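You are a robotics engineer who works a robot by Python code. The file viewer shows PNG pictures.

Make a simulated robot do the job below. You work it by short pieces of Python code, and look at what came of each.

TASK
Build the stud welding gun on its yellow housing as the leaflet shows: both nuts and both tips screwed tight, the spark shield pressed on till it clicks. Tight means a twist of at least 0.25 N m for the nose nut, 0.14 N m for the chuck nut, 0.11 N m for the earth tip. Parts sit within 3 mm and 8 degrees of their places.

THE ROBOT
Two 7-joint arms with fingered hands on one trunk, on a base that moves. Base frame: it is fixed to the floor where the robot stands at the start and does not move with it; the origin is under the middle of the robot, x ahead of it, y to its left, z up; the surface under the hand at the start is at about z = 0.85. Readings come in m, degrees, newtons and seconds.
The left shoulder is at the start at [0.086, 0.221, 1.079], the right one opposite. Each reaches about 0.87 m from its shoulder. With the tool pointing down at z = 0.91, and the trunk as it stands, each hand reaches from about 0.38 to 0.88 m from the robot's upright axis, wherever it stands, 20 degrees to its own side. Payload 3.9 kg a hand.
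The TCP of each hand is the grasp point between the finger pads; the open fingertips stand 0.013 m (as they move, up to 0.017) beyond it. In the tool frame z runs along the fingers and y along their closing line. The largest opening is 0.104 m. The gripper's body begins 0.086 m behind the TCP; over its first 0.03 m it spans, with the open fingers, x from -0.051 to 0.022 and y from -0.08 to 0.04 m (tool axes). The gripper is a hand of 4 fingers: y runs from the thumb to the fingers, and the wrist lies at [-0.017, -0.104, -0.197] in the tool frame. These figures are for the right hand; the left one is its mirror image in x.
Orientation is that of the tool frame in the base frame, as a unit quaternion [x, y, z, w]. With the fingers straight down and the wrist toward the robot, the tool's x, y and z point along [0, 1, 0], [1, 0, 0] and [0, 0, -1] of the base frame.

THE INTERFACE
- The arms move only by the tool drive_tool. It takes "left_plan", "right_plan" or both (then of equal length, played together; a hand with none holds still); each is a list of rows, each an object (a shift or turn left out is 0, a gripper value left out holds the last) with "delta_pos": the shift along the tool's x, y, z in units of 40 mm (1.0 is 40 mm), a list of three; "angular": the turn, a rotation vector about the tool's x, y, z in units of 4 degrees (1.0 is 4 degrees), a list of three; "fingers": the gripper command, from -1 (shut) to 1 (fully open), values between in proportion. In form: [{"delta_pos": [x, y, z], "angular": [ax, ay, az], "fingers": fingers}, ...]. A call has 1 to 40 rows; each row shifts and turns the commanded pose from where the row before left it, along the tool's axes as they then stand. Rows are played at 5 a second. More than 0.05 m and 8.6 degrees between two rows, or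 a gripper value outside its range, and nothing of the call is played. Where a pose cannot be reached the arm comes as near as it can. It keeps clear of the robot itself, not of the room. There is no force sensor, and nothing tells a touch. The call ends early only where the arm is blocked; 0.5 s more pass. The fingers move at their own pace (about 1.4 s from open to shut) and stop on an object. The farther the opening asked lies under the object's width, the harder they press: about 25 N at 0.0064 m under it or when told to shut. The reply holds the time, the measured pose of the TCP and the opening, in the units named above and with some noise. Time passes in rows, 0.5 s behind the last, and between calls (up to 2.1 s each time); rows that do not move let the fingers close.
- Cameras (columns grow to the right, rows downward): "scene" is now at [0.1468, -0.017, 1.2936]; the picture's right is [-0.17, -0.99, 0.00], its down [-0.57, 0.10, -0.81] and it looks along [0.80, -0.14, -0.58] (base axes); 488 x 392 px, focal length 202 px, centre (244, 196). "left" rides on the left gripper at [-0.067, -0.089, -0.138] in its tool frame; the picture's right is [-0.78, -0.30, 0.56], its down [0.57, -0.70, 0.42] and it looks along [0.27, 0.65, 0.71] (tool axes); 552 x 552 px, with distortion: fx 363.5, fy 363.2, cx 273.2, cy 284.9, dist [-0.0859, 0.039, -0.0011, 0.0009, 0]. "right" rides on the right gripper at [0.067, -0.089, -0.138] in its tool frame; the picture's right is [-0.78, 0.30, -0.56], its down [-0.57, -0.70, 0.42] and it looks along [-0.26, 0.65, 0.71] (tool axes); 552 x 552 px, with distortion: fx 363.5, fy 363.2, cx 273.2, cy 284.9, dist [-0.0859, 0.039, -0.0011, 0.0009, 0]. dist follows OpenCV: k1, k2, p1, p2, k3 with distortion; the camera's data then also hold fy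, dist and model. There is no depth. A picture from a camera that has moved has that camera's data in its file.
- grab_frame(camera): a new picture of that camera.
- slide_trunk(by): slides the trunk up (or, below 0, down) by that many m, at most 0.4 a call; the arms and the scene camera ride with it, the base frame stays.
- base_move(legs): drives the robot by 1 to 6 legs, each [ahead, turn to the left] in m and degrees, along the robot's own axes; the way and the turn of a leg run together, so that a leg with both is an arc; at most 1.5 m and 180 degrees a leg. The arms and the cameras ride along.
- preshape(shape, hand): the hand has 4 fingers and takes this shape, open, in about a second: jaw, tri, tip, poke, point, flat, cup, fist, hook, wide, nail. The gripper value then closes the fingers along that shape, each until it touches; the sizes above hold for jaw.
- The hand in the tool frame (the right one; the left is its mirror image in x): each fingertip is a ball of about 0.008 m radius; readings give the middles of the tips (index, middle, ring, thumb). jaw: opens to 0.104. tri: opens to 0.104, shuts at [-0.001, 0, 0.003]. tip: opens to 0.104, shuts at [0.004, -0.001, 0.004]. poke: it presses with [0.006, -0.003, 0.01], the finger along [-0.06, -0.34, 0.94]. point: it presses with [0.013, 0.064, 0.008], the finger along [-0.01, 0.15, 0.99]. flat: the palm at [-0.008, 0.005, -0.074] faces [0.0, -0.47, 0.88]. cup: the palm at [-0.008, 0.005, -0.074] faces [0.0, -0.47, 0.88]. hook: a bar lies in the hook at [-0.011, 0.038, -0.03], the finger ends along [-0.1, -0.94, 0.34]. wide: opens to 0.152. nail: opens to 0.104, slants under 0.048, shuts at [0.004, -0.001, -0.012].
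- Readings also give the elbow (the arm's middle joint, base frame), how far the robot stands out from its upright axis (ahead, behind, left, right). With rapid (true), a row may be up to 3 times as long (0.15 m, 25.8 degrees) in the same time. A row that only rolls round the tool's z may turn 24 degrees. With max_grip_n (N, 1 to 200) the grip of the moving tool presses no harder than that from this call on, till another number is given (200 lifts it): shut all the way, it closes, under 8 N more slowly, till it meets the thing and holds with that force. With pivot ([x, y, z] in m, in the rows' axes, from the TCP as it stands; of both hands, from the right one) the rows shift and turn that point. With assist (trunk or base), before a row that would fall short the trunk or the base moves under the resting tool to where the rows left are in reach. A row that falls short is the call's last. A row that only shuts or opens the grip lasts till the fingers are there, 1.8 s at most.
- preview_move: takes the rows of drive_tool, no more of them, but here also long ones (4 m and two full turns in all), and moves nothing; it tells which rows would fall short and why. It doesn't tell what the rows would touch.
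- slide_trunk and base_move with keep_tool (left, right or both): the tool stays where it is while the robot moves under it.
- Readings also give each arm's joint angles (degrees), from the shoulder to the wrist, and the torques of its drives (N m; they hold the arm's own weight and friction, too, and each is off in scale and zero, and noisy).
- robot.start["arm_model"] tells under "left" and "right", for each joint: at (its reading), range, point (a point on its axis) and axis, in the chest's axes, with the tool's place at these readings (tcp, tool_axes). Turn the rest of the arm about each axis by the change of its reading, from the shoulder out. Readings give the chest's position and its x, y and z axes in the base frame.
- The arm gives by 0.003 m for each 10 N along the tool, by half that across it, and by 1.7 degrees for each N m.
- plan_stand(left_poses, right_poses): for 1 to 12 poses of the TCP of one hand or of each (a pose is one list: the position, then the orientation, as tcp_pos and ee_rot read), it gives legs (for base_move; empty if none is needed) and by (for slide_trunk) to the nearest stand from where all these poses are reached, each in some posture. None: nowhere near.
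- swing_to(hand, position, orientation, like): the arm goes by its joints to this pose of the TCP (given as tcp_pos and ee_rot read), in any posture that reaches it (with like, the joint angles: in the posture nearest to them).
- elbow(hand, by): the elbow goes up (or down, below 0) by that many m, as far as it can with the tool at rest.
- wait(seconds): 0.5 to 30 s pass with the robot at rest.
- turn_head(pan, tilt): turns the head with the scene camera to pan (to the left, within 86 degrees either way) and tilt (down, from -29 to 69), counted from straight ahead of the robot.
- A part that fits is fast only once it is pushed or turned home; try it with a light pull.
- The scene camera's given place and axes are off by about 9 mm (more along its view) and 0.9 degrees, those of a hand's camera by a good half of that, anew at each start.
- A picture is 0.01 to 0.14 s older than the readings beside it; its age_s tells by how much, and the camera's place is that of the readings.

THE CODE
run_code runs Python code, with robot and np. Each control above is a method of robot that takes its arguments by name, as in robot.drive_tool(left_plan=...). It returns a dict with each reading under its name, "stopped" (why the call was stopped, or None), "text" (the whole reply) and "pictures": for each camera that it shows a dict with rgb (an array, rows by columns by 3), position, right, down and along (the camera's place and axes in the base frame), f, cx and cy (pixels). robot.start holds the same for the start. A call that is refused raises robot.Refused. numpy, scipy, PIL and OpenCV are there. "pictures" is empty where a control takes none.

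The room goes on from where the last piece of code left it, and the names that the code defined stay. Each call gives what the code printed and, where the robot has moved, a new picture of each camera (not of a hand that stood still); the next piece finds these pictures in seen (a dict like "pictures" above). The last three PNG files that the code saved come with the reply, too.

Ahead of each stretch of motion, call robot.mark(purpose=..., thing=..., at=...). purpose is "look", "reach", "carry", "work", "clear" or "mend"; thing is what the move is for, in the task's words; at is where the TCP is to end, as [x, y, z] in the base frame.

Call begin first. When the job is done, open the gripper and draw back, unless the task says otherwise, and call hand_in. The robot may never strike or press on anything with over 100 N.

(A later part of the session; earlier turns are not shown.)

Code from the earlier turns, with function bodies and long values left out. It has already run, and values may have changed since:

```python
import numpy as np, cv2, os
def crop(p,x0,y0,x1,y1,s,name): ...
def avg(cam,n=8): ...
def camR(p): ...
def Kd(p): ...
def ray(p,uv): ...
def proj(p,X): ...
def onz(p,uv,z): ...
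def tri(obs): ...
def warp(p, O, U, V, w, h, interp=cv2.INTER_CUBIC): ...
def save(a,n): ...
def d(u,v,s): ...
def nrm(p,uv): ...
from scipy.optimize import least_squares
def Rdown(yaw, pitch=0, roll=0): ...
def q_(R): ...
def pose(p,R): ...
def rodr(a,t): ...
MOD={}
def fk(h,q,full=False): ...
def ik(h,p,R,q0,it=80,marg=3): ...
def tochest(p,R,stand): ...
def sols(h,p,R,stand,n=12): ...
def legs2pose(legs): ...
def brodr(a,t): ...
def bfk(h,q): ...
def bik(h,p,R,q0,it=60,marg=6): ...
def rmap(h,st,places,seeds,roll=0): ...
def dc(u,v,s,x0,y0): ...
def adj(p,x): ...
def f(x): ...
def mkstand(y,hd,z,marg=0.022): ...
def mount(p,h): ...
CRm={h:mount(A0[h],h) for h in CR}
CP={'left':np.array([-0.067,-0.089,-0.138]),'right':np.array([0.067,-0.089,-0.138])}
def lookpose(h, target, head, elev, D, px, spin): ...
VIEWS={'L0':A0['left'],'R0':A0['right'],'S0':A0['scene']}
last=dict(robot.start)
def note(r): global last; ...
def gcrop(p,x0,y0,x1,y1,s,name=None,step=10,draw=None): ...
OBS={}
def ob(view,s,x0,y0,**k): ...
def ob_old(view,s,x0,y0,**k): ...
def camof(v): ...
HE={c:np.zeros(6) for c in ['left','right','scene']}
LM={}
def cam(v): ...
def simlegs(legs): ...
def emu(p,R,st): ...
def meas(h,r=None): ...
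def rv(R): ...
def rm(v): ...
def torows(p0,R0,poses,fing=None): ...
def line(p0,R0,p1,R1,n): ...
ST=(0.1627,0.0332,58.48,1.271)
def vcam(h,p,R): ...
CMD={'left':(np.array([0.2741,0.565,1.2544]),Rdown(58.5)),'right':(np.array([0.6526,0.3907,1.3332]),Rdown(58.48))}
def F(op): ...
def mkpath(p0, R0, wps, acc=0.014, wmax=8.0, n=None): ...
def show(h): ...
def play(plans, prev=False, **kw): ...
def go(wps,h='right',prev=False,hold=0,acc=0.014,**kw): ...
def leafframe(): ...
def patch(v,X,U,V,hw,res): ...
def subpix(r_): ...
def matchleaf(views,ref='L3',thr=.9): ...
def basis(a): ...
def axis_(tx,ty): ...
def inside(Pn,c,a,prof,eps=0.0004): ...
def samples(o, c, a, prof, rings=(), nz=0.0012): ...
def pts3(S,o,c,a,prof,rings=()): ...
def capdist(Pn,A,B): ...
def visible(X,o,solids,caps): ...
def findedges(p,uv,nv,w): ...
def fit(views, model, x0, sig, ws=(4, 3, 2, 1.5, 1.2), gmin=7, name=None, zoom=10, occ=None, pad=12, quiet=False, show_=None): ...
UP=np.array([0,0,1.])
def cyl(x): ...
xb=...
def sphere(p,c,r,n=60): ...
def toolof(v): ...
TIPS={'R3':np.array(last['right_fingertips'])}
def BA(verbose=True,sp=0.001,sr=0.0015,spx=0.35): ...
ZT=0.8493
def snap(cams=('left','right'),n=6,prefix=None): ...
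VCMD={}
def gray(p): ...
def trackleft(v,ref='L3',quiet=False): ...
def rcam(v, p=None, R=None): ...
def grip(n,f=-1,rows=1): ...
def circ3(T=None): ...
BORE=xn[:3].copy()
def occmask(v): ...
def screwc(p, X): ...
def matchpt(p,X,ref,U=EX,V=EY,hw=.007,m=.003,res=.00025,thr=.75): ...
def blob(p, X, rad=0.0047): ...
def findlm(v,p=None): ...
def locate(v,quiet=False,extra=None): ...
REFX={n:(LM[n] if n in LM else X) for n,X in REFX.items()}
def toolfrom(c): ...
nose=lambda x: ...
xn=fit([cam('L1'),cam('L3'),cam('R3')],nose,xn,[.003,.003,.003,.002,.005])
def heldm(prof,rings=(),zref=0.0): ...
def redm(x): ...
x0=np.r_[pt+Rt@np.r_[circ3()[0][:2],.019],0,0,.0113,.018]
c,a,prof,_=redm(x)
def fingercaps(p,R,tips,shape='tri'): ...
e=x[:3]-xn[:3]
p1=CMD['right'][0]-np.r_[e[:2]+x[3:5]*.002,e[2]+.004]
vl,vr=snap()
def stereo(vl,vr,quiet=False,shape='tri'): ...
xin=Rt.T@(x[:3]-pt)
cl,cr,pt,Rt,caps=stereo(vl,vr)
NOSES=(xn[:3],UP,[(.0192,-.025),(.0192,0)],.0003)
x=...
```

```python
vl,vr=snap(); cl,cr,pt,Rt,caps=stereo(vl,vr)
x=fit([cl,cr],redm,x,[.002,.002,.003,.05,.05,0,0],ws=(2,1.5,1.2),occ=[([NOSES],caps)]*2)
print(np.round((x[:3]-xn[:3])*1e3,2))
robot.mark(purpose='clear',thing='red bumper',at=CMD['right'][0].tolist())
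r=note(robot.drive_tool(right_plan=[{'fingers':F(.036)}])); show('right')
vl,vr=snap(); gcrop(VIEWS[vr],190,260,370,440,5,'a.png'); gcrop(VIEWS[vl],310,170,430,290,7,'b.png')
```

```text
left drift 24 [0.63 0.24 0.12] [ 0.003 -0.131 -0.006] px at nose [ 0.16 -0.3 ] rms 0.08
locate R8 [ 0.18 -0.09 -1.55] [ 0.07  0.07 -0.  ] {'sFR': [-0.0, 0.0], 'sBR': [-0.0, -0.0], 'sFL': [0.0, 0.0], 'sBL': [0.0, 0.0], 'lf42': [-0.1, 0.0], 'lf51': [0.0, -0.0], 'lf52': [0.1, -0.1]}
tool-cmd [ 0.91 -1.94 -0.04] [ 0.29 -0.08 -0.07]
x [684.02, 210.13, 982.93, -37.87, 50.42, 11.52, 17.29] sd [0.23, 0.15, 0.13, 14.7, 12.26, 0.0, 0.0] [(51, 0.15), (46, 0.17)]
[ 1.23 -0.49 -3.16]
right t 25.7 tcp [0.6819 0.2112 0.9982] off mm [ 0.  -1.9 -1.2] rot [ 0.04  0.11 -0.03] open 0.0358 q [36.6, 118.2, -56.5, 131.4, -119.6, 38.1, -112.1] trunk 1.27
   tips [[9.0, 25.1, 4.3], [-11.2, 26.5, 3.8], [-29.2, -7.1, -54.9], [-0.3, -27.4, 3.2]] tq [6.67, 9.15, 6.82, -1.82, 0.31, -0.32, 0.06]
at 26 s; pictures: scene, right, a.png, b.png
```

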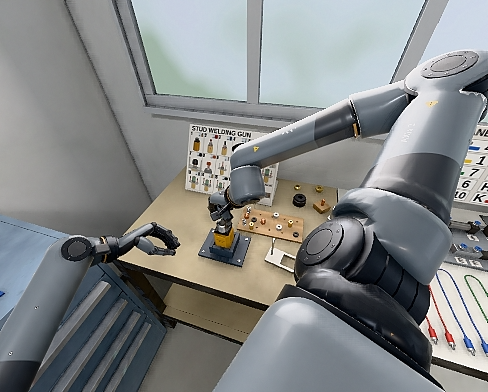

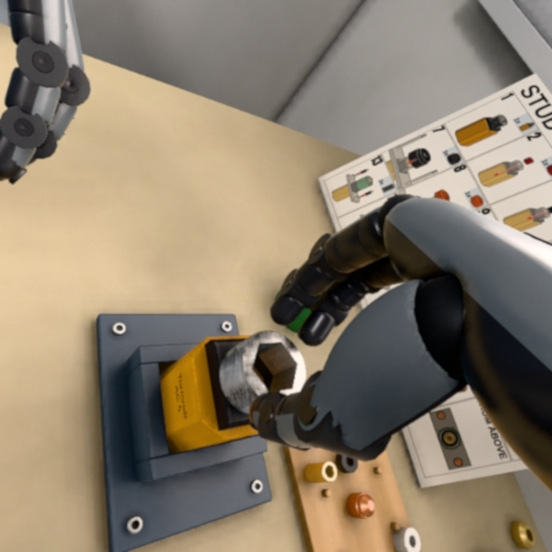

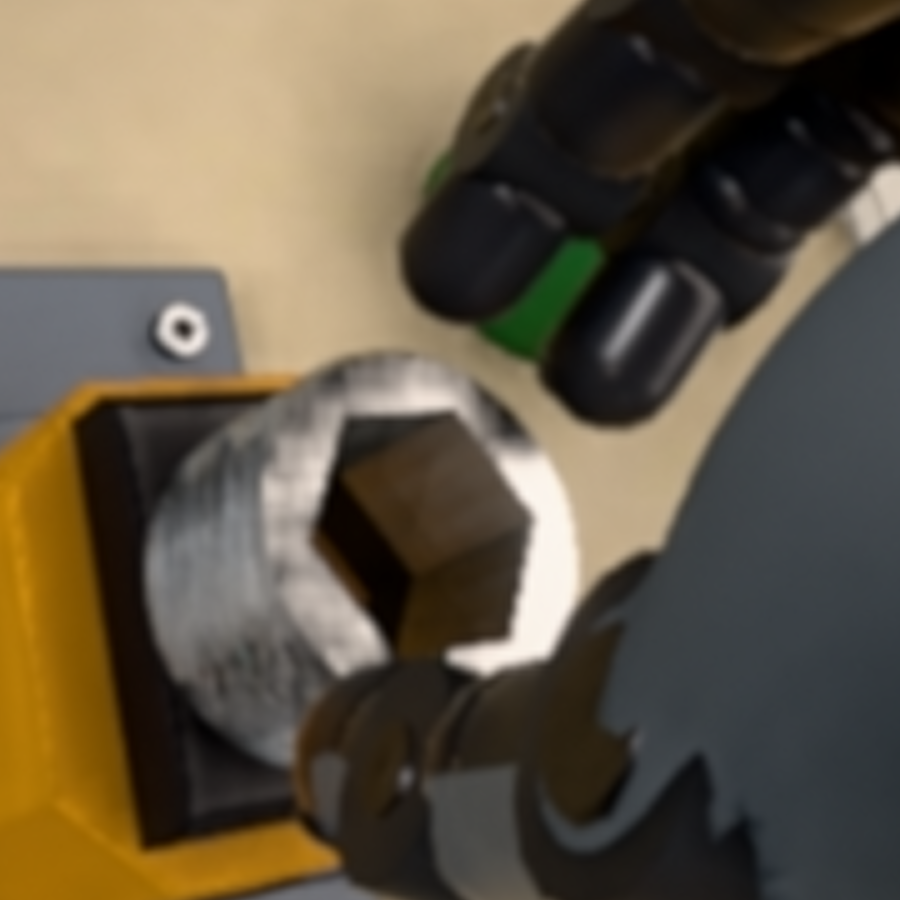

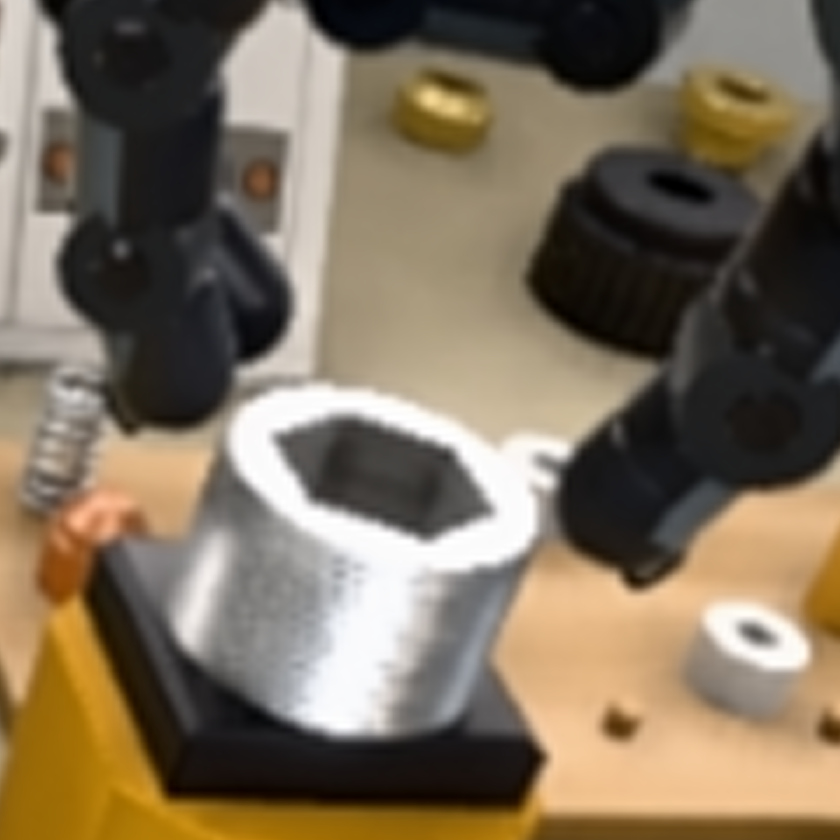

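```python
xb=fit([cam('R0'),cam('R1')],cyl,np.r_[xb[:2],ZT,.0107,.043],[.005,.005,0,.001,.005],ws=(2,1.5,1.2),name='c.png')
Rb=Rdown(-35); blue=np.r_[xb[:2],ZT]
pgb=blue+[0,0,.040]-Rb@[-.0015,-.0005,0]
pl_=np.r_[BORE[:2],0]+[0,0,1.03]-Rb@np.r_[CP['right'][:2],0]+Rb@[0,-.012,0]; print(pl_,pgb)
p0=CMD['right'][0]
go([dict(p=p0+[0,0,.03],r=.02),dict(p=pl_,R=Rb),dict(p=pgb+[0,0,.1]),dict(p=pgb)],prev=True)
robot.mark(purpose='reach',thing='blue spring',at=pgb.tolist())
r=go([dict(p=p0+[0,0,.03],r=.02,v=.025),dict(p=pl_,R=Rb)])
vl,vr=snap(); u=proj(cam(vr),BORE); print(u); gcrop(VIEWS[vr],0,380,170,550,5,'a.png')
```

```text
x [623.89, -130.93, 849.3, 10.6, 35.06] sd [0.2, 0.1, 0.0, 0.1, 0.75] [(136, 0.19), (128, 0.25)]
[0.70798929 0.11212263 1.03      ] [ 0.62515843 -0.12999157  0.8893    ]
PREVIEW 22 rows: right hand would fall short: row 15, 16, 17, 18 (row 15: joint 2, 4 at its end (1 is at the shoulder); short by 0.007 m and 0.0 degrees; another posture of the arm reaches the last pose; with assist the robot looks for a place from which the rows are in reach)
right fingertips at the last pose, as now bent (base frame): [[0.652, -0.139, 0.886], [0.641, -0.155, 0.886], [0.603, -0.152, 0.945], [0.603, -0.116, 0.887]]
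right t 28.7 tcp [0.7077 0.111  1.0299] off mm [-0.3 -1.1 -0.1] rot [ 0.26  0.   -0.13] open 0.0357 q [37.5, 115.0, -50.5, 129.5, -108.3, 89.4, -50.3] trunk 1.27
   tips [[9.0, 25.1, 4.3], [-11.2, 26.5, 3.8], [-29.8, -7.9, -54.6], [-0.3, -27.4, 3.2]] tq [6.8, 8.61, 6.57, -2.32, 0.22, 0.48, 0.07]
[ 32.94352676 470.70120819]
at 29 s; pictures: scene, right, c.png, a.png
```

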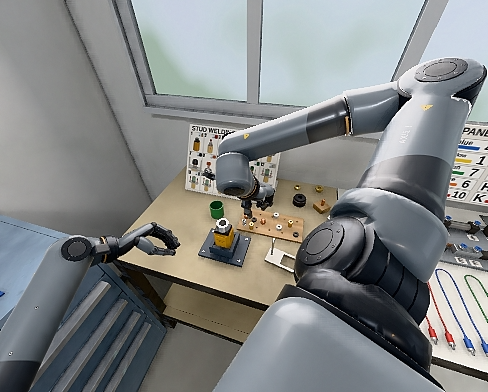

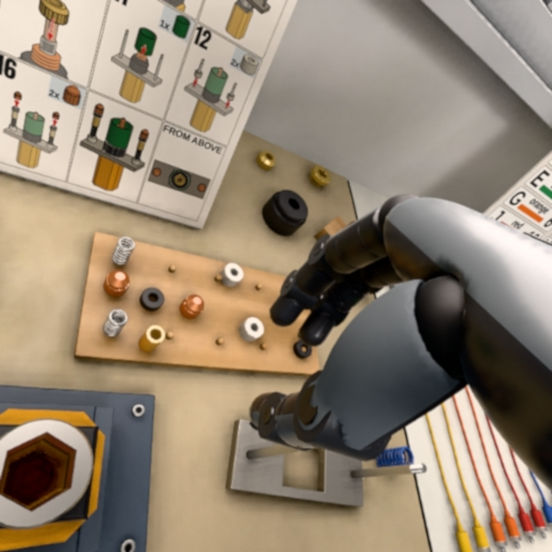

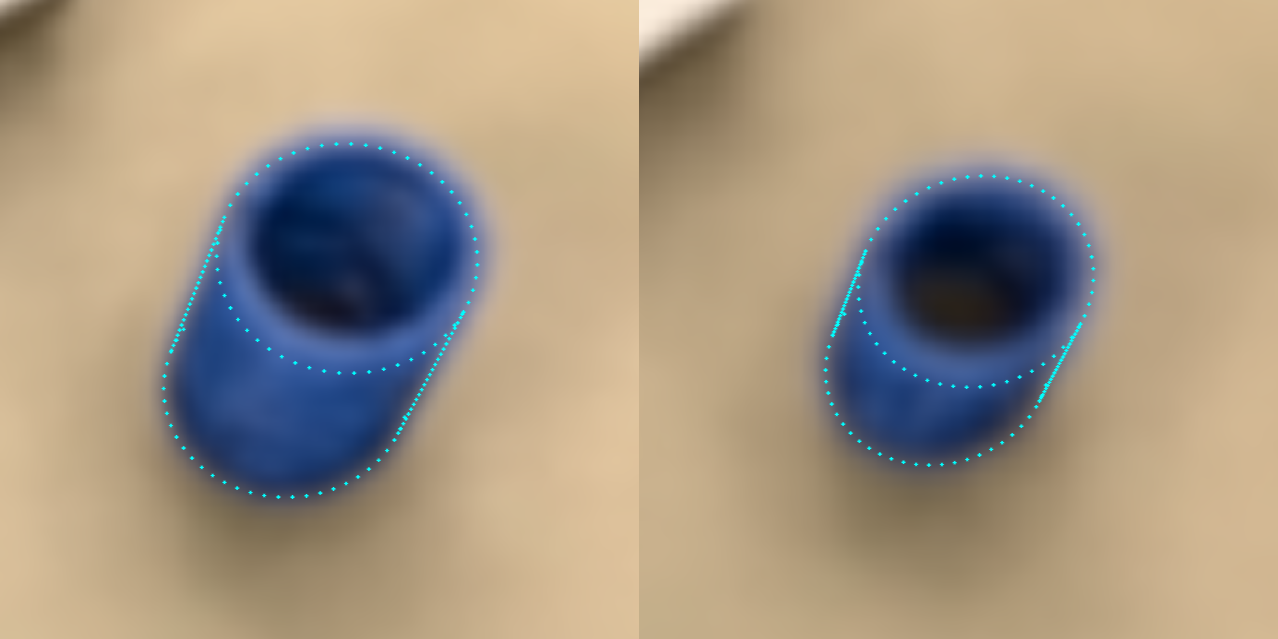

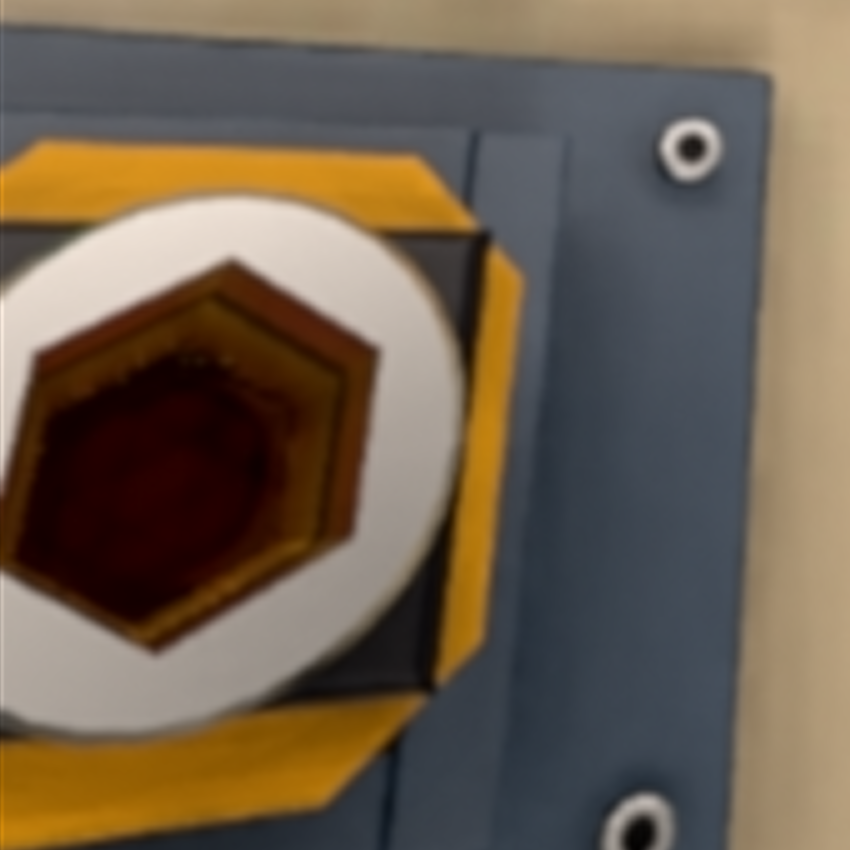

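```python
print(vl,vr)
o=findlm(vr); print(list(o))
for n in o: OBS[n][vr]=o[n]
ob(vr,5,0,380,hx1=(232,258),hx2=(380,351),hx3=(355,540),hx4=(156,656),hx0=(33,355),cBR=(490,232),cFR=(436,692))
for i in range(6): print(i,np.round(proj(cam(vr),LM['hx%d'%i]),1),OBS['hx%d'%i].get(vr))
def top(p,c,half,res=.0001,yaw=0,gain=1,gam=1):
    a=np.radians(yaw); fx=np.array([np.cos(a),np.sin(a),0]); fy=np.array([-np.sin(a),np.cos(a),0]); n=int(2*half/res)
    im=warp(p,np.array(c)+fx*half+fy*half,-fy*res,-fx*res,n,n).astype(np.float32)/255
    return (np.clip(im*gain,0,1)**gam*255).astype(np.uint8)
save(np.hstack([top(cam(vr),[.6828,.2106,.915],.025,.0001,gain=3.5),top(cam('R3'),[.6828,.2106,.915],.025,.0001,gain=2)]),'a.png')
gcrop(VIEWS[vr],0,90,440,520,3,'b.png')
```

```text
L10 R10
['sBR', 'lf00', 'lf01', 'lf10', 'lf11']
0 [  2.3 453.9] [  6.6 451. ]
1 [ 41.3 433.8] [ 46.4 431.6]
2 [ 70.8 451.4] [ 76.  450.2]
3 [ 66.  489.7] [ 71. 488.]
4 [ 26.2 513.6] [ 31.2 511.2]
5 [ -7.2 496.6] None
at 29 s; pictures: a.png, b.png
```

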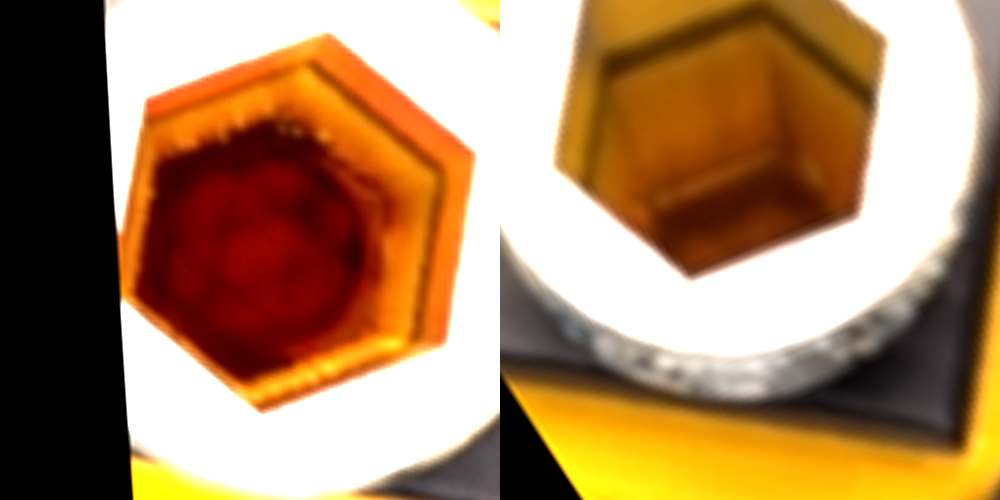

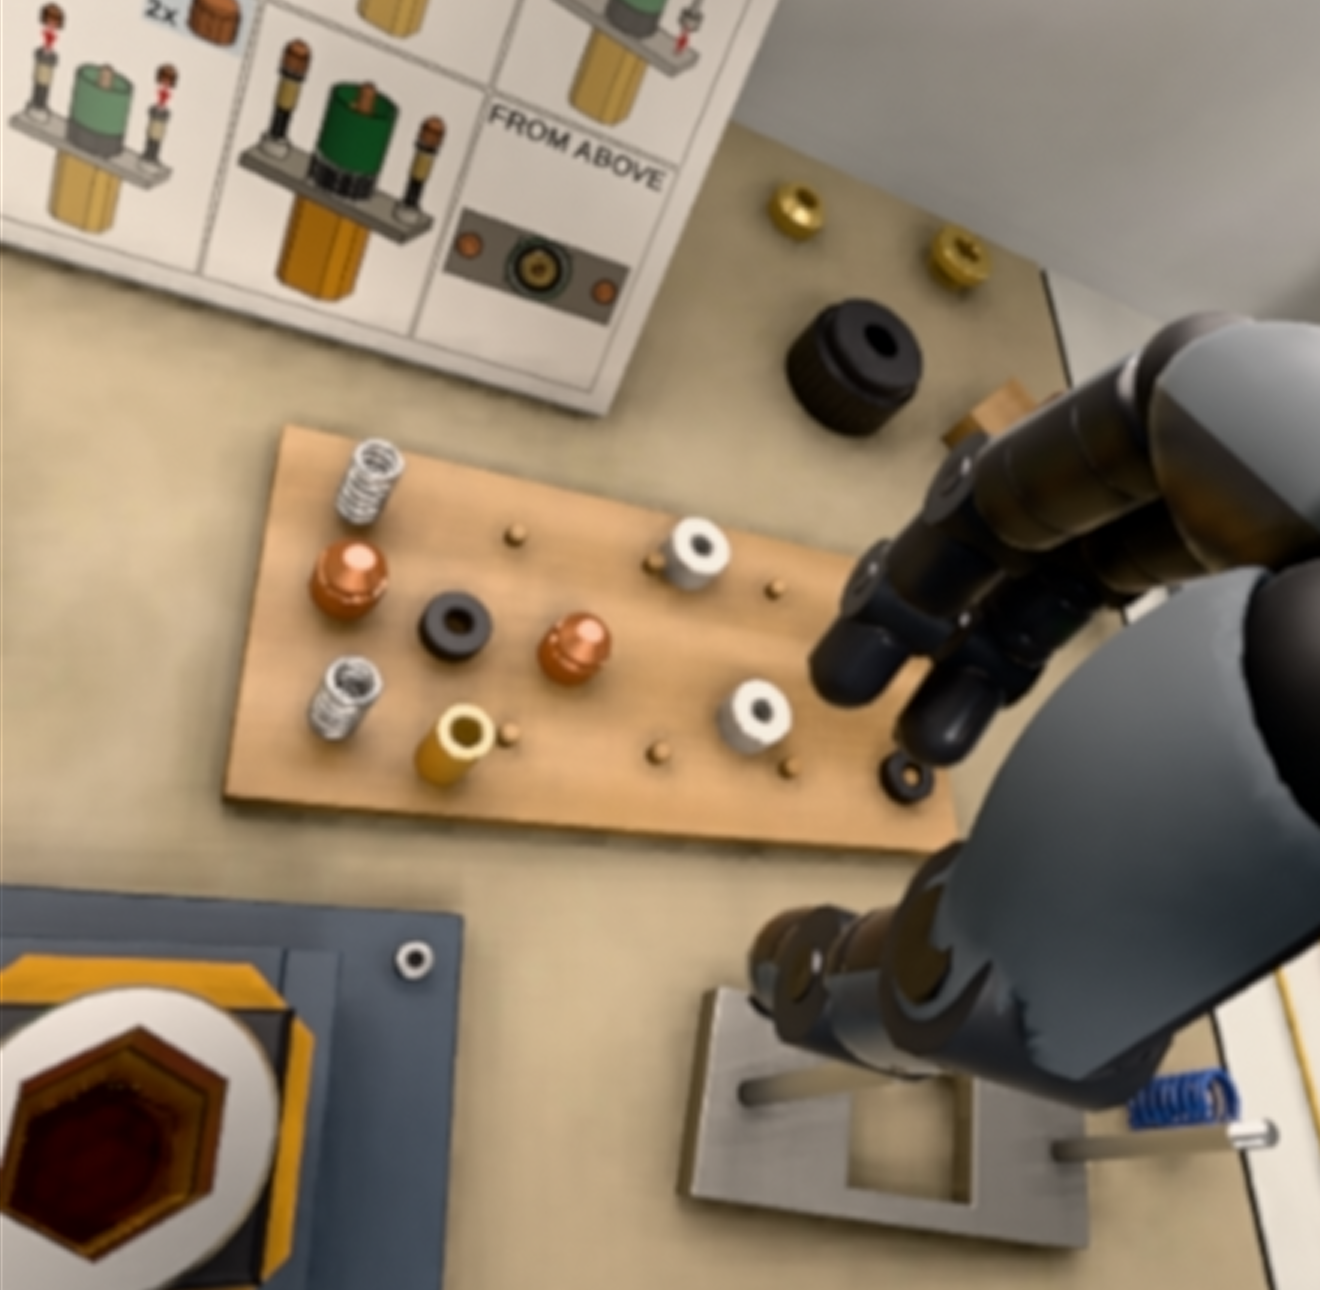

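```python
HX10={n:OBS[n].pop(vr) for n in ['hx0','hx1','hx2','hx3','hx4','cBR','cFR']}
ob(vr,3,0,90,boardFL=(223,795),boardBL=(284,426),leafBR=(607,416),w1=(701,545),w2=(762,709),sl2=(466,732),ring2=(457,619),sp1=(354,681),sp2=(378,459),peg5=(515,534),peg2=(774,587),peg4=(658,751),peg3=(788,766),peg6=(508,733),nnut=(880,339),postR=(1272,1134),pFL=(692,1194),hFL=(848,1185),hFR=(972,1205),pFR=(1086,1248))
ob(vr,5,0,380,sFR=(639,832))
BA(False)
for n,u in HX10.items(): print(n,np.round(proj(cam(vr),LM[n])-u,1))
cl=trackleft(vl)
for nm,vs in [('old',[cam('L1'),cam('L3'),cam('R3')]),('new',[cl,cam(vr)])]:
    print(nm); x=fit(vs,nose,xn,[.003,.003,.003,.002,.005],name=nm+'.png')
```

```text
left [-2.7 -4.5 -3.5] [0.09 0.13 0.15] sd [1. 1. 1.] [0.09 0.09 0.09]
right [-2.3 -1.8 -0.7] [-0.11 -0.73  0.85] sd [0.4 0.4 0.7] [0.09 0.08 0.08]
L0 rms 0.52 [-0.9 -1.3 -0. ] [ 0.06 -0.01 -0.02] [('boardFR', [-0.8, -0.8]), ('boardFL', [-1.4, 0.9]), ('pFL', [-1.0, -0.7])]
L1 rms 0.37 [ 0.4 -0.7 -0.1] [-0.01  0.   -0.02] [('leafTR', [0.0, -1.0])]
L3 rms 0.48 [ 0.3  1.8 -0.1] [-0.05  0.02  0.05] [('hFL', [0.7, -0.9]), ('orange', [1.3, 0.8]), ('hx1', [1.0, 0.7]), ('hx2', [1.0, 0.6])]
R0 rms 0.37 [-0.3 -0.3 -0.6] [ 0.01  0.04 -0.02] []
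R1 rms 0.29 [0.5 0.4 0.3] [-0.04 -0.01 -0.01] []
R10 rms 0.32 [-1.   0.6 -0.5] [ 0.01 -0.05 -0.03] []
R2 rms 0.12 [-0.3  0.3  0. ] [-0.02 -0.02  0.02] []
R3 rms 0.36 [ 0.1  0.1 -0.6] [ 0.05 -0.05 -0.01] [('pFL', [0.8, 1.2])]
R4 rms 0.03 [ 0.1 -0.5  0.1] [0.01 0.   0.  ] []
R6 rms 0.10 [ 0.3 -0.2  0.6] [-0.03  0.03  0.1 ] []
tips [[0.4, -0.2], [-0.0, -0.2], [-0.2, 0.2], [-0.4, 0.5], [0.5, -0.1]]
hx0 [0.6 0.1]
hx1 [-0.8 -0.2]
hx2 [-1.  -1.2]
hx3 [-0.6 -1. ]
hx4 [-0.  -0.7]
cBR [-0.7 -0.4]
cFR [-2.7 -0.2]
left drift 27 [0.5  0.02 0.29] [-0.027 -0.13  -0.018] px at nose [ 0.37 -0.24] rms 0.1
old
x [682.82, 210.31, 986.25, 19.15, 24.89] sd [0.06, 0.04, 0.11, 0.03, 0.17] [(135, 0.27), (135, 0.21), (132, 0.2)]
new
x [682.73, 210.23, 986.41, 19.06, 24.93] sd [0.04, 0.07, 0.11, 0.04, 0.18] [(141, 0.28), (42, 0.15)]
at 29 s; pictures: old.png, new.png
```

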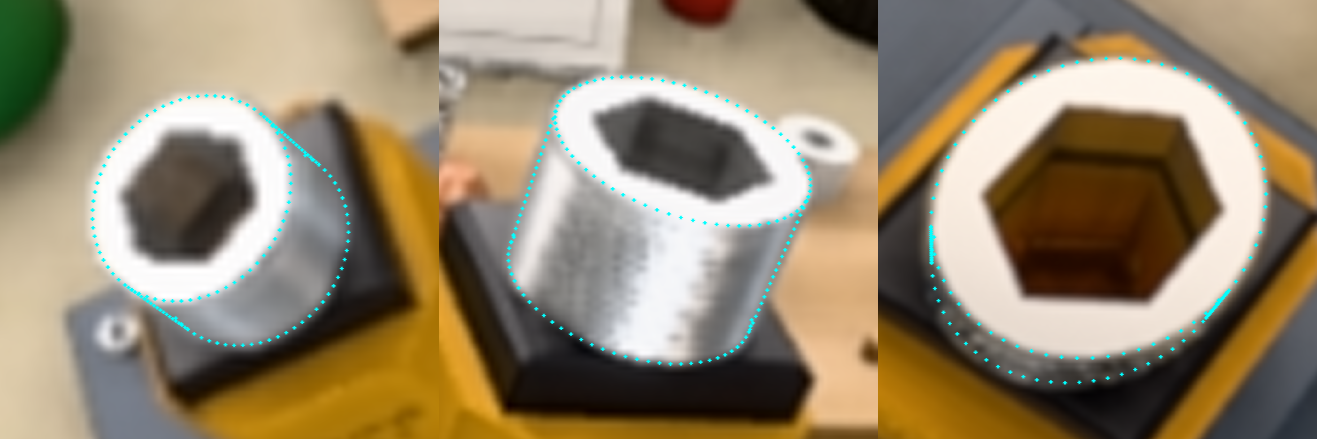

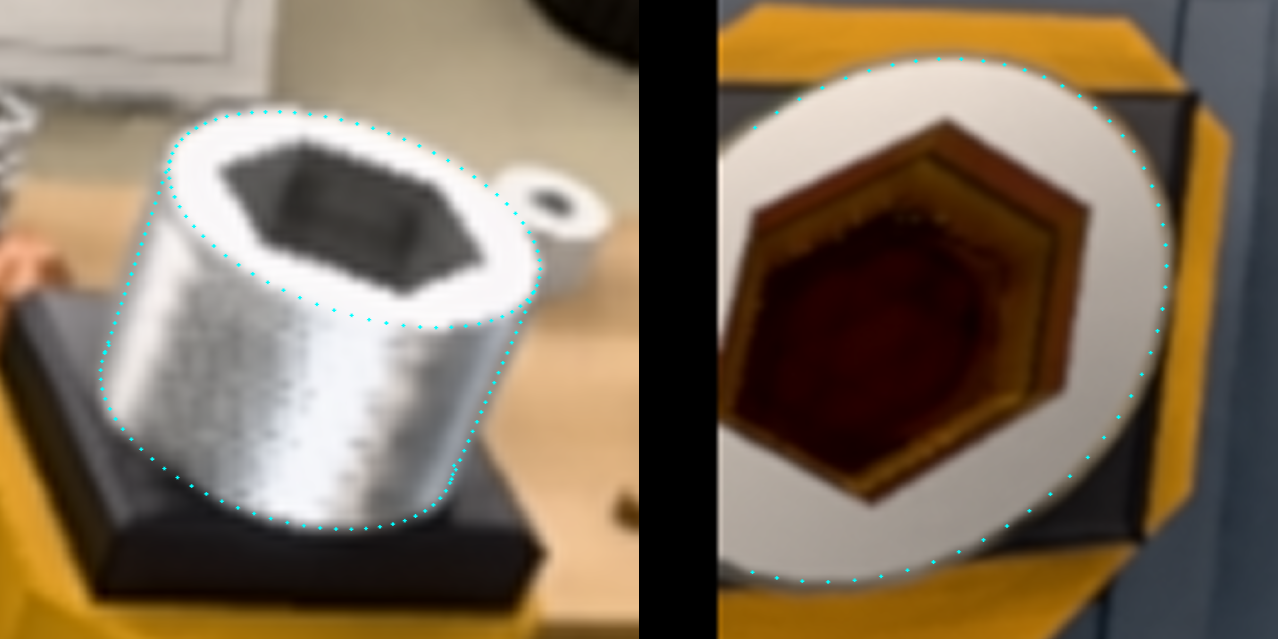

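```python
xn=np.array([.68278,.21027,.9863,.0191,.0249]); BORE=xn[:3].copy()
for v in ['R10','R3']:
    H_=np.array([onz(cam(v),(HX10 if v=='R10' else {k:OBS[k]['R3'] for k in OBS if k.startswith('hx')})['hx%d'%i],BORE[2]) for i in range(5 if v=='R10' else 6)])
    f=lambda x: (H_[:,:2]-x[:2]-x[2]*np.c_[np.cos(x[3]-np.arange(len(H_))*np.pi/3),np.sin(x[3]-np.arange(len(H_))*np.pi/3)]).ravel()
    s=least_squares(f,[.683,.21,.014,.9]); print(v,np.round(s.x[:3]*1e3,2),'corner heading',np.degrees(s.x[3]),'flats',s.x[2]*1732,np.round(s.fun*1e3,1))
for n in ['cBR','cFR']: print(n,onz(cam('R10'),HX10[n],.9614)-BORE, onz(cam('R3'),OBS[n]['R3'],.9614)-BORE)
print({n:np.round(LM[n]*1e3,1).tolist() for n in ['postL','postR','pFL','pBL','pBR','pFR','hBL','hBR','hFR','hFL','piston','orange','bush','cnut','nnut','chuck']})
xb=fit([cam('R0'),cam('R1'),cam('R10')],cyl,np.r_[xb[:2],ZT,.0107,.040],[.005,.005,0,.001,.005],ws=(2,1.5,1.2),name='c.png')
for yaw in [-35,-45,-55]:
    Rb=Rdown(yaw); blue=np.r_[xb[:2],ZT]; pgb=blue+[0,0,.036]-Rb@[-.0015,-.0005,0]
    go([dict(p=[0.69,-0.04,1.0],R=Rb,r=.05),dict(p=pgb+[.012,-.008,.085],r=.03),dict(p=pgb)],prev=True)
```

```text
R10 [682.59 210.27  14.29] corner heading 50.53562290313899 flats 24.755545012318215 [-0.   0.   0.1 -0.  -0.1  0.1 -0.1 -0.1  0.1  0. ]
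R3 [682.71 210.28  14.07] corner heading 50.60273035375619 flats 24.368581578265605 [ 0.   0.1 -0.1 -0.1  0.1 -0.  -0.  -0.1  0.2  0.2 -0.2 -0.1]
cBR [ 0.01574701 -0.02644645 -0.0249    ] [ 0.01570228 -0.02633488 -0.0249    ]
cFR [-0.02396411 -0.02002838 -0.0249    ] [-0.02375785 -0.01897723 -0.0249    ]
{'postL': [665.7, 45.2, 949.5], 'postR': [622.0, -71.3, 949.6], 'pFL': [643.6, 67.6, 860.5], 'pBL': [697.5, 47.5, 860.9], 'pBR': [644.9, -93.8, 860.8], 'pFR': [590.5, -74.2, 860.3], 'hBL': [672.7, 2.0, 860.8], 'hBR': [655.0, -43.3, 861.0], 'hFR': [616.2, -28.8, 861.2], 'hFL': [633.5, 16.6, 860.9], 'piston': [843.4, -183.9, 939.3], 'orange': [709.4, -146.2, 865.2], 'bush': [1042.7, -171.3, 866.9], 'cnut': [1048.1, -71.5, 863.5], 'nnut': [946.7, -71.1, 885.6], 'chuck': [921.7, -163.1, 902.7]}
x [623.58, -131.38, 849.3, 10.37, 37.46] sd [0.1, 0.1, 0.0, 0.07, 0.2] [(134, 0.27), (126, 0.38), (75, 0.29)]
PREVIEW 12 rows: right hand would fall short: row 6, 7, 8 (row 6: joint 2, 4 at its end (1 is at the shoulder); short by 0.011 m and 0.0 degrees; another posture of the arm reaches the last pose; with assist the robot looks for a place from which the rows are in reach)
right fingertips at the last pose, as now bent (base frame): [[0.652, -0.139, 0.882], [0.64, -0.156, 0.882], [0.603, -0.152, 0.94], [0.603, -0.116, 0.883]]
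PREVIEW 12 rows: right hand would fall short: row 7, 8 (row 7: joint 2, 4 at its end (1 is at the shoulder); short by 0.021 m and 0.0 degrees; another posture of the arm reaches the last pose; with assist the robot looks for a place from which the rows are in reach)
right fingertips at the last pose, as now bent (base frame): [[0.65, -0.144, 0.882], [0.636, -0.158, 0.882], [0.599, -0.148, 0.94], [0.606, -0.113, 0.883]]
PREVIEW 12 rows: right hand would fall short: row 8 (row 8: joint 2, 4 at its end (1 is at the shoulder); short by 0.018 m and 0.0 degrees; another posture of the arm reaches the last pose; with assist the robot looks for a place from which the rows are in reach)
right fingertips at the last pose, as now bent (base frame): [[0.648, -0.148, 0.882], [0.631, -0.16, 0.882], [0.597, -0.144, 0.94], [0.61, -0.11, 0.883]]
at 29 s; pictures: scene, c.png
```

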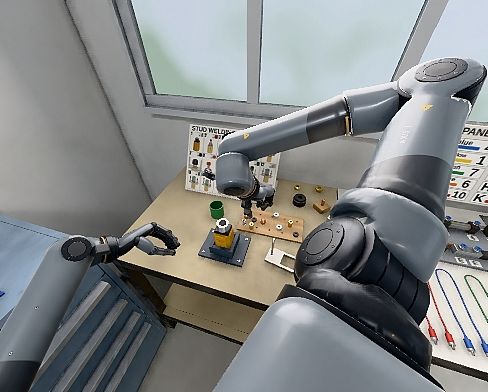

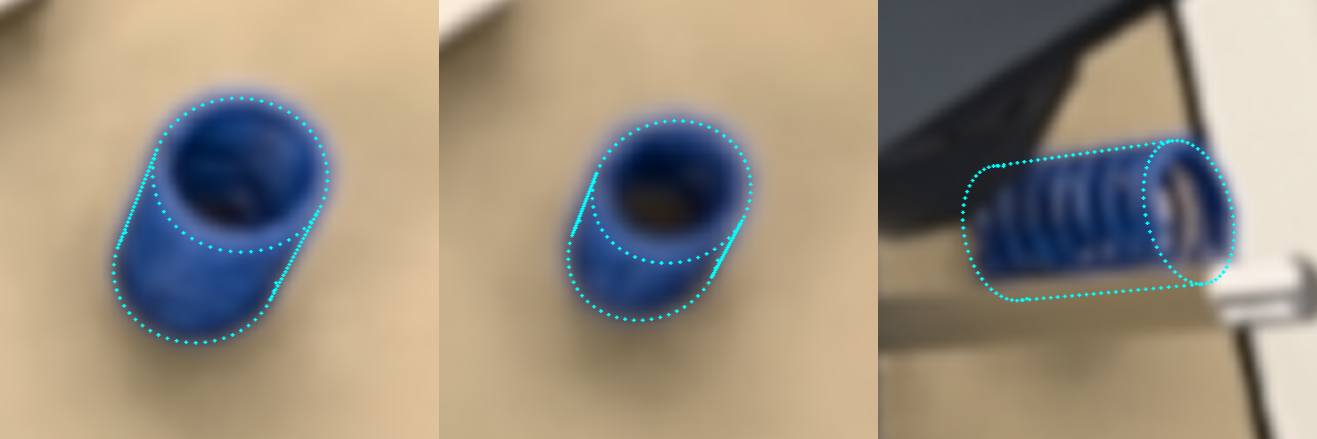

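```python
Rb=Rdown(-35); pgb=blue+[0,0,.0365]-Rb@[-.0015,-.0005,0]; yb=Rb[:,1]
for a_,b_,c_ in [(.07,.05,.02),(.06,.045,.012),(.05,.055,.012)]:
    wps=[dict(p=[0.725,-0.05,1.0],R=Rb,r=.06),dict(p=pgb+yb*a_+[0,0,b_+.015],r=.04),dict(p=pgb+[0,0,.035],r=.02),dict(p=pgb)]
    go(wps,prev=True)
def handpts(p,R,op=.036):
    h=op/2+.008
    tips=np.array([[.009,h,.004],[-.011,h,.004],[-.03,-.007,-.054],[0,-h,.003]])
    caps=fingercaps(p,R,tips)
    caps+=[(p+R@np.array(a),p+R@np.array(b),r_) for a,b,r_ in [([-.033,.022,-.048],[-.03,-.01,-.048],.011),([-.035,.022,-.048],[-.035,.02,-.09],.012),([.067,-.089,-.138],[.067,-.089,-.139],.032),([.01,.01,-.1],[-.035,.01,-.1],.022),([-.012,0,-.1],[-.017,-.104,-.197],.04)]]
    return caps
def clearance(ps,obst,op=.036,held=None):
    out={}
    for n,(A,B,r_) in obst.items():
        Q=np.array(A)+np.linspace(0,1,15)[:,None]*(np.array(B)-np.array(A)); best=9
        for p,R in ps:
            caps=handpts(p,R,op)+([(p+R@[0,0,0.],p+R@[0,0,held[0]-held[1]+1e-6],held[1])] if held else [])
            best=min(best,min((capdist(Q,a,b)-rr-r_).min() for a,b,rr in caps))
        out[n]=round(best*1e3,1)
    return out
def vcap(X,z0,z1,r_): return (np.r_[X[:2],z0],np.r_[X[:2],z1-r_*.3],r_)
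OB={'postL':vcap(LM['postL'],.86,.95,.004),'postR':vcap(LM['postR'],.86,.95,.004),'orange':vcap(LM['orange'],.85,.862,.015),'blue':vcap(blue,.85,.885,.0105)}
wps=[dict(p=[0.725,-0.05,1.0],R=Rb,r=.06),dict(p=pgb+yb*.06+[0,0,.06],r=.04),dict(p=pgb+[0,0,.035])]
print(clearance(mkpath(*CMD['right'],wps,n=40)[0],OB))
```

```text
PREVIEW 13 rows: right hand would fall short: row 7, 10 (row 7: joint 2 at its end (1 is at the shoulder); short by 0.007 m and 0.0 degrees; another posture of the arm reaches the last pose; with assist the robot looks for a place from which the rows are in reach)
right fingertips at the last pose, as now bent (base frame): [[0.652, -0.139, 0.882], [0.64, -0.155, 0.882], [0.602, -0.152, 0.94], [0.603, -0.116, 0.883]]
PREVIEW 12 rows: right hand would fall short: row 9, 10 (row 9: joint 2, 4 at its end (1 is at the shoulder); short by 0.007 m and 0.0 degrees; another posture of the arm reaches the last pose; with assist the robot looks for a place from which the rows are in reach)
right fingertips at the last pose, as now bent (base frame): [[0.652, -0.139, 0.882], [0.64, -0.156, 0.882], [0.602, -0.152, 0.94], [0.603, -0.116, 0.883]]
PREVIEW 12 rows: right hand would fall short: row 7, 8 (row 7: joint 2 at its end (1 is at the shoulder); short by 0.033 m and 0.0 degrees; another posture of the arm reaches the last pose; with assist the robot looks for a place from which the rows are in reach)
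right fingertips at the last pose, as now bent (base frame): [[0.652, -0.139, 0.882], [0.641, -0.155, 0.882], [0.603, -0.152, 0.94], [0.603, -0.116, 0.883]]
{'postL': np.float64(51.8), 'postR': np.float64(27.1), 'orange': np.float64(53.5), 'blue': np.float64(23.1)}
at 29 s; pictures: scene
```

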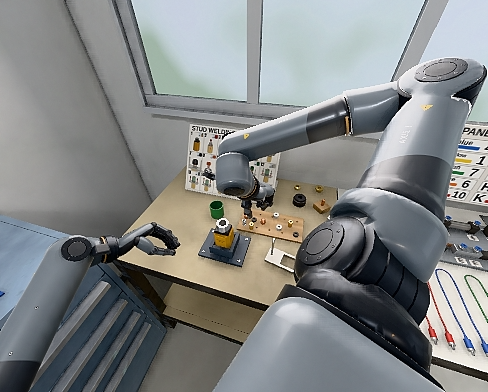

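```python
print(last['right_elbow'],last['chest position'])
def manifold(h,p,R,st,q0):
    pc,Rc=tochest(p,R,st); m=MOD[h]; rng0=m['rng'].copy(); m['rng']=np.tile([-9.,9.],(7,1))
    try:
        q,ok=ik(h,pc,Rc,q0,100,0); out=[]
        if not ok: return []
        for sg in (1,-1):
            qq=q.copy(); prev=None; seq=[]
            for k in range(45):
                pp,RR,P,A=fk(h,qq,True); J=np.r_[np.cross(A,pp-P).T,0.3*A.T]; nvec=np.linalg.svd(J)[2][-1]
                if prev is None: nvec*=sg*np.sign(nvec[1])
                elif nvec@prev<0: nvec=-nvec
                prev=nvec; seq.append((P[3][2]+st[3],np.degrees(qq.copy())))
                qq,ok=ik(h,pc,Rc,qq+nvec*.1,20,0)
            out=seq[::-1] if sg==1 else out+seq[1:]
    finally: m['rng']=rng0
    lim=np.degrees(rng0); return [(z,q,np.minimum(q-lim[:,0],lim[:,1]-q)) for z,q in out]
qn=np.radians(last['right_joint angles'])
for nm,p,yaw in [('now',CMD['right'][0],-35),('blue',pgb,-35),('blue+6',pgb+[0,0,.06],-35),('plate',[.645,-.013,.86],-20),('plate+',[.66,.0,.97],-20),('house45',[.683,.21,1.05],45),('house0',[.683,.21,1.05],0),('rpost45',[.672,.148,1.08],45),('bush',[1.043,-.171,.87],-30),('board',[.82,.12,.88],0)]:
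    M=manifold('right',np.array(p),Rdown(yaw),ST,qn); okk=[m for m in M if m[2].min()>0]
    print(nm,len(okk))
    for z,q,mg in okk[::max(1,len(okk)//5)]: print('    elbow z %.2f'%z,np.round(q).astype(int),'margin %d j%d'%(mg.min(),mg.argmin()+1))
```

```text
[0.6272, -0.1484, 1.3831] [0.1641, 0.0336, 1.27]
now 41
    elbow z 1.49 [-16 145  -9 125 -88  62 -46] margin 1 j2
    elbow z 1.40 [   1  119  -15  127 -104   85  -49] margin 17 j4
    elbow z 1.38 [  33  114  -46  129 -108   90  -50] margin 14 j4
    elbow z 1.37 [  65  113  -79  130 -112   91  -51] margin 13 j4
    elbow z 1.37 [  97  114 -112  130 -115   93  -51] margin 13 j4
    elbow z 1.35 [ 130  116 -144  129 -119   95  -53] margin 3 j3
blue 37
    elbow z 1.38 [  72  144 -140  142 -162   61  -43] margin 1 j4
    elbow z 1.40 [  48  130 -119  143 -160   60  -25] margin 0 j4
    elbow z 1.41 [  20  125  -92  144 -157   59  -16] margin 0 j4
    elbow z 1.41 [  -7  125  -64  143 -155   58  -10] margin 0 j4
    elbow z 1.41 [ -35  129  -37  142 -153   57   -1] margin 1 j4
    elbow z 1.40 [ -60  142  -15  141 -153   54   15] margin 3 j4
blue+6 0
plate 47
    elbow z 1.35 [  86  108 -145  137 -157   69  -29] margin 1 j3
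    elbow z 1.35 [  50  110 -108  139 -155   70  -30] margin 5 j4
    elbow z 1.35 [  15  110  -70  139 -152   70  -31] margin 5 j4
    elbow z 1.34 [ -21  109  -33  137 -150   70  -32] margin 6 j4
    elbow z 1.33 [ -55  103    3  135 -151   71  -37] margin 8 j4
    elbow z 1.24 [ -59   68   15  137 -162   78  -67] margin 2 j5
plate+ 0
house45 37
    elbow z 1.50 [   0  145  -23  130  -98   18 -112] margin 1 j2
    elbow z 1.44 [  25  129  -41  131 -103   33 -120] margin 12 j4
    elbow z 1.40 [  54  124  -68  133 -108   40 -124] margin 11 j4
    elbow z 1.38 [  82  124  -95  133 -111   45 -127] margin 10 j4
    elbow z 1.34 [ 111  127 -122  133 -115   51 -131] margin 11 j4
    elbow z 1.27 [ 137  139 -144  132 -121   61 -140] margin 2 j3
house0 44
    elbow z 1.40 [ 135  102 -145  130 -118   78  -70] margin 2 j3
    elbow z 1.38 [ 104  106 -111  132 -118   82  -72] margin 12 j4
    elbow z 1.37 [  73  106  -78  132 -117   83  -74] margin 12 j4
    elbow z 1.35 [  42  105  -45  131 -117   86  -75] margin 13 j4
    elbow z 1.31 [  12   97  -12  130 -121   92  -79] margin 14 j4
    elbow z 1.18 [   1   72    7  131 -138  109  -95] margin 6 j6
rpost45 15
    elbow z 1.47 [  44  147  -66  140  -87   24 -143] margin 0 j2
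    elbow z 1.44 [  56  144  -75  140  -92   31 -143] margin 2 j2
    elbow z 1.41 [  69  143  -84  140  -96   37 -143] margin 3 j2
    elbow z 1.38 [  81  144  -94  140  -99   42 -145] margin 3 j2
    elbow z 1.35 [  93  145 -104  140 -103   48 -147] margin 1 j2
bush 48
    elbow z 1.28 [  54   89 -147   46  -14   14 -152] margin 0 j3
    elbow z 1.27 [  36   91 -113   41  -44   21 -138] margin 33 j3
    elbow z 1.25 [  15   91  -74   39  -68   28 -131] margin 36 j4
    elbow z 1.23 [  -3   85  -34   37  -93   36 -130] margin 34 j4
    elbow z 1.19 [ -10   74    5   38 -123   45 -133] margin 35 j4
    elbow z 1.13 [  -6   58   39   43 -154   54 -144] margin 9 j5
board 47
    elbow z 1.37 [ 101   94 -145  105 -135   43  -63] margin 1 j3
    elbow z 1.34 [  69  102 -108  107 -136   48  -71] margin 28 j5
    elbow z 1.32 [  34  102  -70  107 -135   51  -76] margin 29 j5
    elbow z 1.30 [   0   98  -32  106 -135   54  -82] margin 28 j5
    elbow z 1.21 [ -21   77    2  106 -144   65  -99] margin 19 j5
    elbow z 1.08 [ -20   44   20  109 -161   76 -126] margin 2 j5
at 29 s; pictures: none, as the robot has not moved
```

```python
tests=[('blue+5',pgb+[0,0,.05],-35),('blue+9',pgb+[0.03,0,.10],-35),('plate+',[.66,.0,.97],-20),('plate++',[.68,.12,1.08],-12),('house45',[.683,.21,1.1],45),('rpost45',[.672,.148,1.08],45),('rpost0',[.672,.148,1.08],0),('bush',[1.043,-.171,.868],-35),('cnut',[1.048,-.071,.862],-30),('green',[.842,.277,.895],20)]
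for z in [1.30,1.32,1.34]:
    st=ST[:3]+(z,); s=''
    for nm,p,yaw in tests:
        M=manifold('right',np.array(p),Rdown(yaw),st,qn)
        s+=' %s:%s'%(nm,'none' if not M else '%d(q4 %d)'%max((m[2].min(),m[1][3]) for m in M))
    print(z,s)
```

```text
1.3  blue+5:0(q4 144) blue+9:-2(q4 146) plate+:1(q4 142) plate++:5(q4 138) house45:12(q4 131) rpost45:4(q4 139) rpost0:5(q4 138) bush:31(q4 33) cnut:33(q4 35) green:37(q4 85)
1.32  blue+5:3(q4 140) blue+9:0(q4 144) plate+:3(q4 140) plate++:7(q4 136) house45:13(q4 130) rpost45:5(q4 138) rpost0:6(q4 137) bush:26(q4 28) cnut:27(q4 29) green:36(q4 82)
1.34  blue+5:6(q4 137) blue+9:2(q4 141) plate+:6(q4 137) plate++:8(q4 135) house45:13(q4 130) rpost45:5(q4 138) rpost0:7(q4 136) bush:20(q4 22) cnut:21(q4 23) green:35(q4 79)
at 29 s; pictures: none, as the robot has not moved
```

```python
robot.mark(purpose='reach',thing='blue spring',at=pgb.tolist())
r=note(robot.slide_trunk(by=0.065,keep_tool='both')); show('left'); show('right')
ST=ST[:3]+(1.335,)
wps=[dict(p=[0.70,-0.06,1.0],R=Rb,r=.06),dict(p=pgb+yb*.03+[0,0,.075],r=.04),dict(p=pgb+[0,0,.035],r=.02),dict(p=pgb)]
go(wps,prev=True); print(clearance(mkpath(*CMD['right'],wps[:3],n=40)[0],OB))
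vl,vr=snap()
cl=trackleft(vl); cr=locate(vr); print(np.round((toolfrom(cr)[0]-CMD['right'][0])*1e3,1),np.round((toolfrom(cam('R10'))[0]-CMD['right'][0])*1e3,1))
```

```text
left t 30.3 tcp [0.5695 0.329  0.9928] off mm [ 0.2 -2.1  0.1] rot [-0.05  0.1   0.03] open 0.0038 q [41.1, 10.7, -46.1, 78.7, 85.2, -59.1, -0.7] trunk 1.3354
right t 30.3 tcp [0.7087 0.1108 1.0286] off mm [ 0.7 -1.3 -1.4] rot [0.1  0.05 0.03] open 0.0357 q [36.8, 105.5, -58.9, 126.4, -118.3, 87.7, -44.8] trunk 1.3354
   tips [[9.0, 25.1, 4.3], [-11.2, 26.5, 3.8], [-29.8, -7.9, -54.6], [-0.3, -27.4, 3.2]] tq [7.68, 10.2, 6.78, -0.54, 0.27, 0.52, 0.05]
PREVIEW 12 rows: every row is in reach
right fingertips at the last pose, as now bent (base frame): [[0.652, -0.139, 0.882], [0.641, -0.156, 0.882], [0.603, -0.152, 0.94], [0.603, -0.116, 0.883]]
{'postL': np.float64(48.0), 'postR': np.float64(27.1), 'orange': np.float64(57.0), 'blue': np.float64(25.8)}
left drift 25 [0.5  0.7  0.89] [ 0.015 -0.119 -0.037] px at nose [ 0.48 -0.85] rms 0.11
locate R11 [-0.62  0.49  0.15] [-0.02 -0.02  0.  ] {'sBR': [-0.0, -0.0], 'lf00': [0.0, -0.1], 'lf01': [0.1, 0.2], 'lf10': [-0.0, 0.0], 'lf11': [-0.1, -0.1]}
[ 1.5 -1.8 -1.7] [ 1.4 -2.6 -0.5]
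at 30 s; pictures: scene
```

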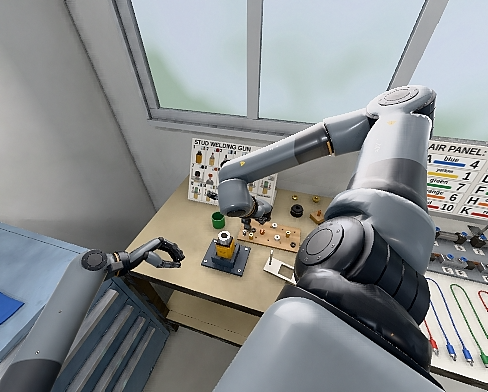

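```python
def rebase(dp,dr=(0,0,0),h='right'):
    p,R=CMD[h]; CMD[h]=(p+np.array(dp)*1e-3,rm(np.radians(dr))@R)
rebase([.8,-1.5,-.6],[.1,.02,.03])
r=go([dict(p=[0.70,-0.06,1.0],R=Rb,r=.06,f=F(.034)),dict(p=pgb-yb*.008+[0,0,.07],r=.04),dict(p=pgb-yb*.008+[0,0,.032],v=.025)])
vl,vr=snap(); cr=cam(vr); pt,Rt=toolfrom(cr); caps=fingercaps(pt,Rt,TIPS[vr]); print('cam tool-cmd',np.round((pt-CMD['right'][0])*1e3,1))
cr=rcam(vr,*CMD['right']); pt,Rt=CMD['right']; caps=fingercaps(pt,Rt,TIPS[vr])
x=fit([cr],cyl,np.r_[xb[:2],ZT,.0105,.039],[.003,.003,0,.001,.003],occ=[([],caps)],name='a.png')
```

```text
right t 33.5 tcp [ 0.6173 -0.1247  0.9185] off mm [-1.   1.1  0.7] rot [-0.2  -0.11  0.18] open 0.0337 q [-30.2, 116.8, -41.4, 138.7, -155.8, 63.1, -8.0] trunk 1.3357
   tips [[8.7, 24.9, 4.1], [-10.8, 25.4, 4.1], [-29.8, -7.9, -54.6], [-0.6, -26.3, 3.0]] tq [1.72, 9.5, 0.82, 1.21, 0.41, 0.74, 0.05]
cam tool-cmd [ 0.6 -0.   0.7]
x [623.25, -131.3, 849.3, 10.75, 37.02] sd [0.06, 0.16, 0.0, 0.06, 0.3] [(131, 0.2)]
at 34 s; pictures: scene, right, a.png
```

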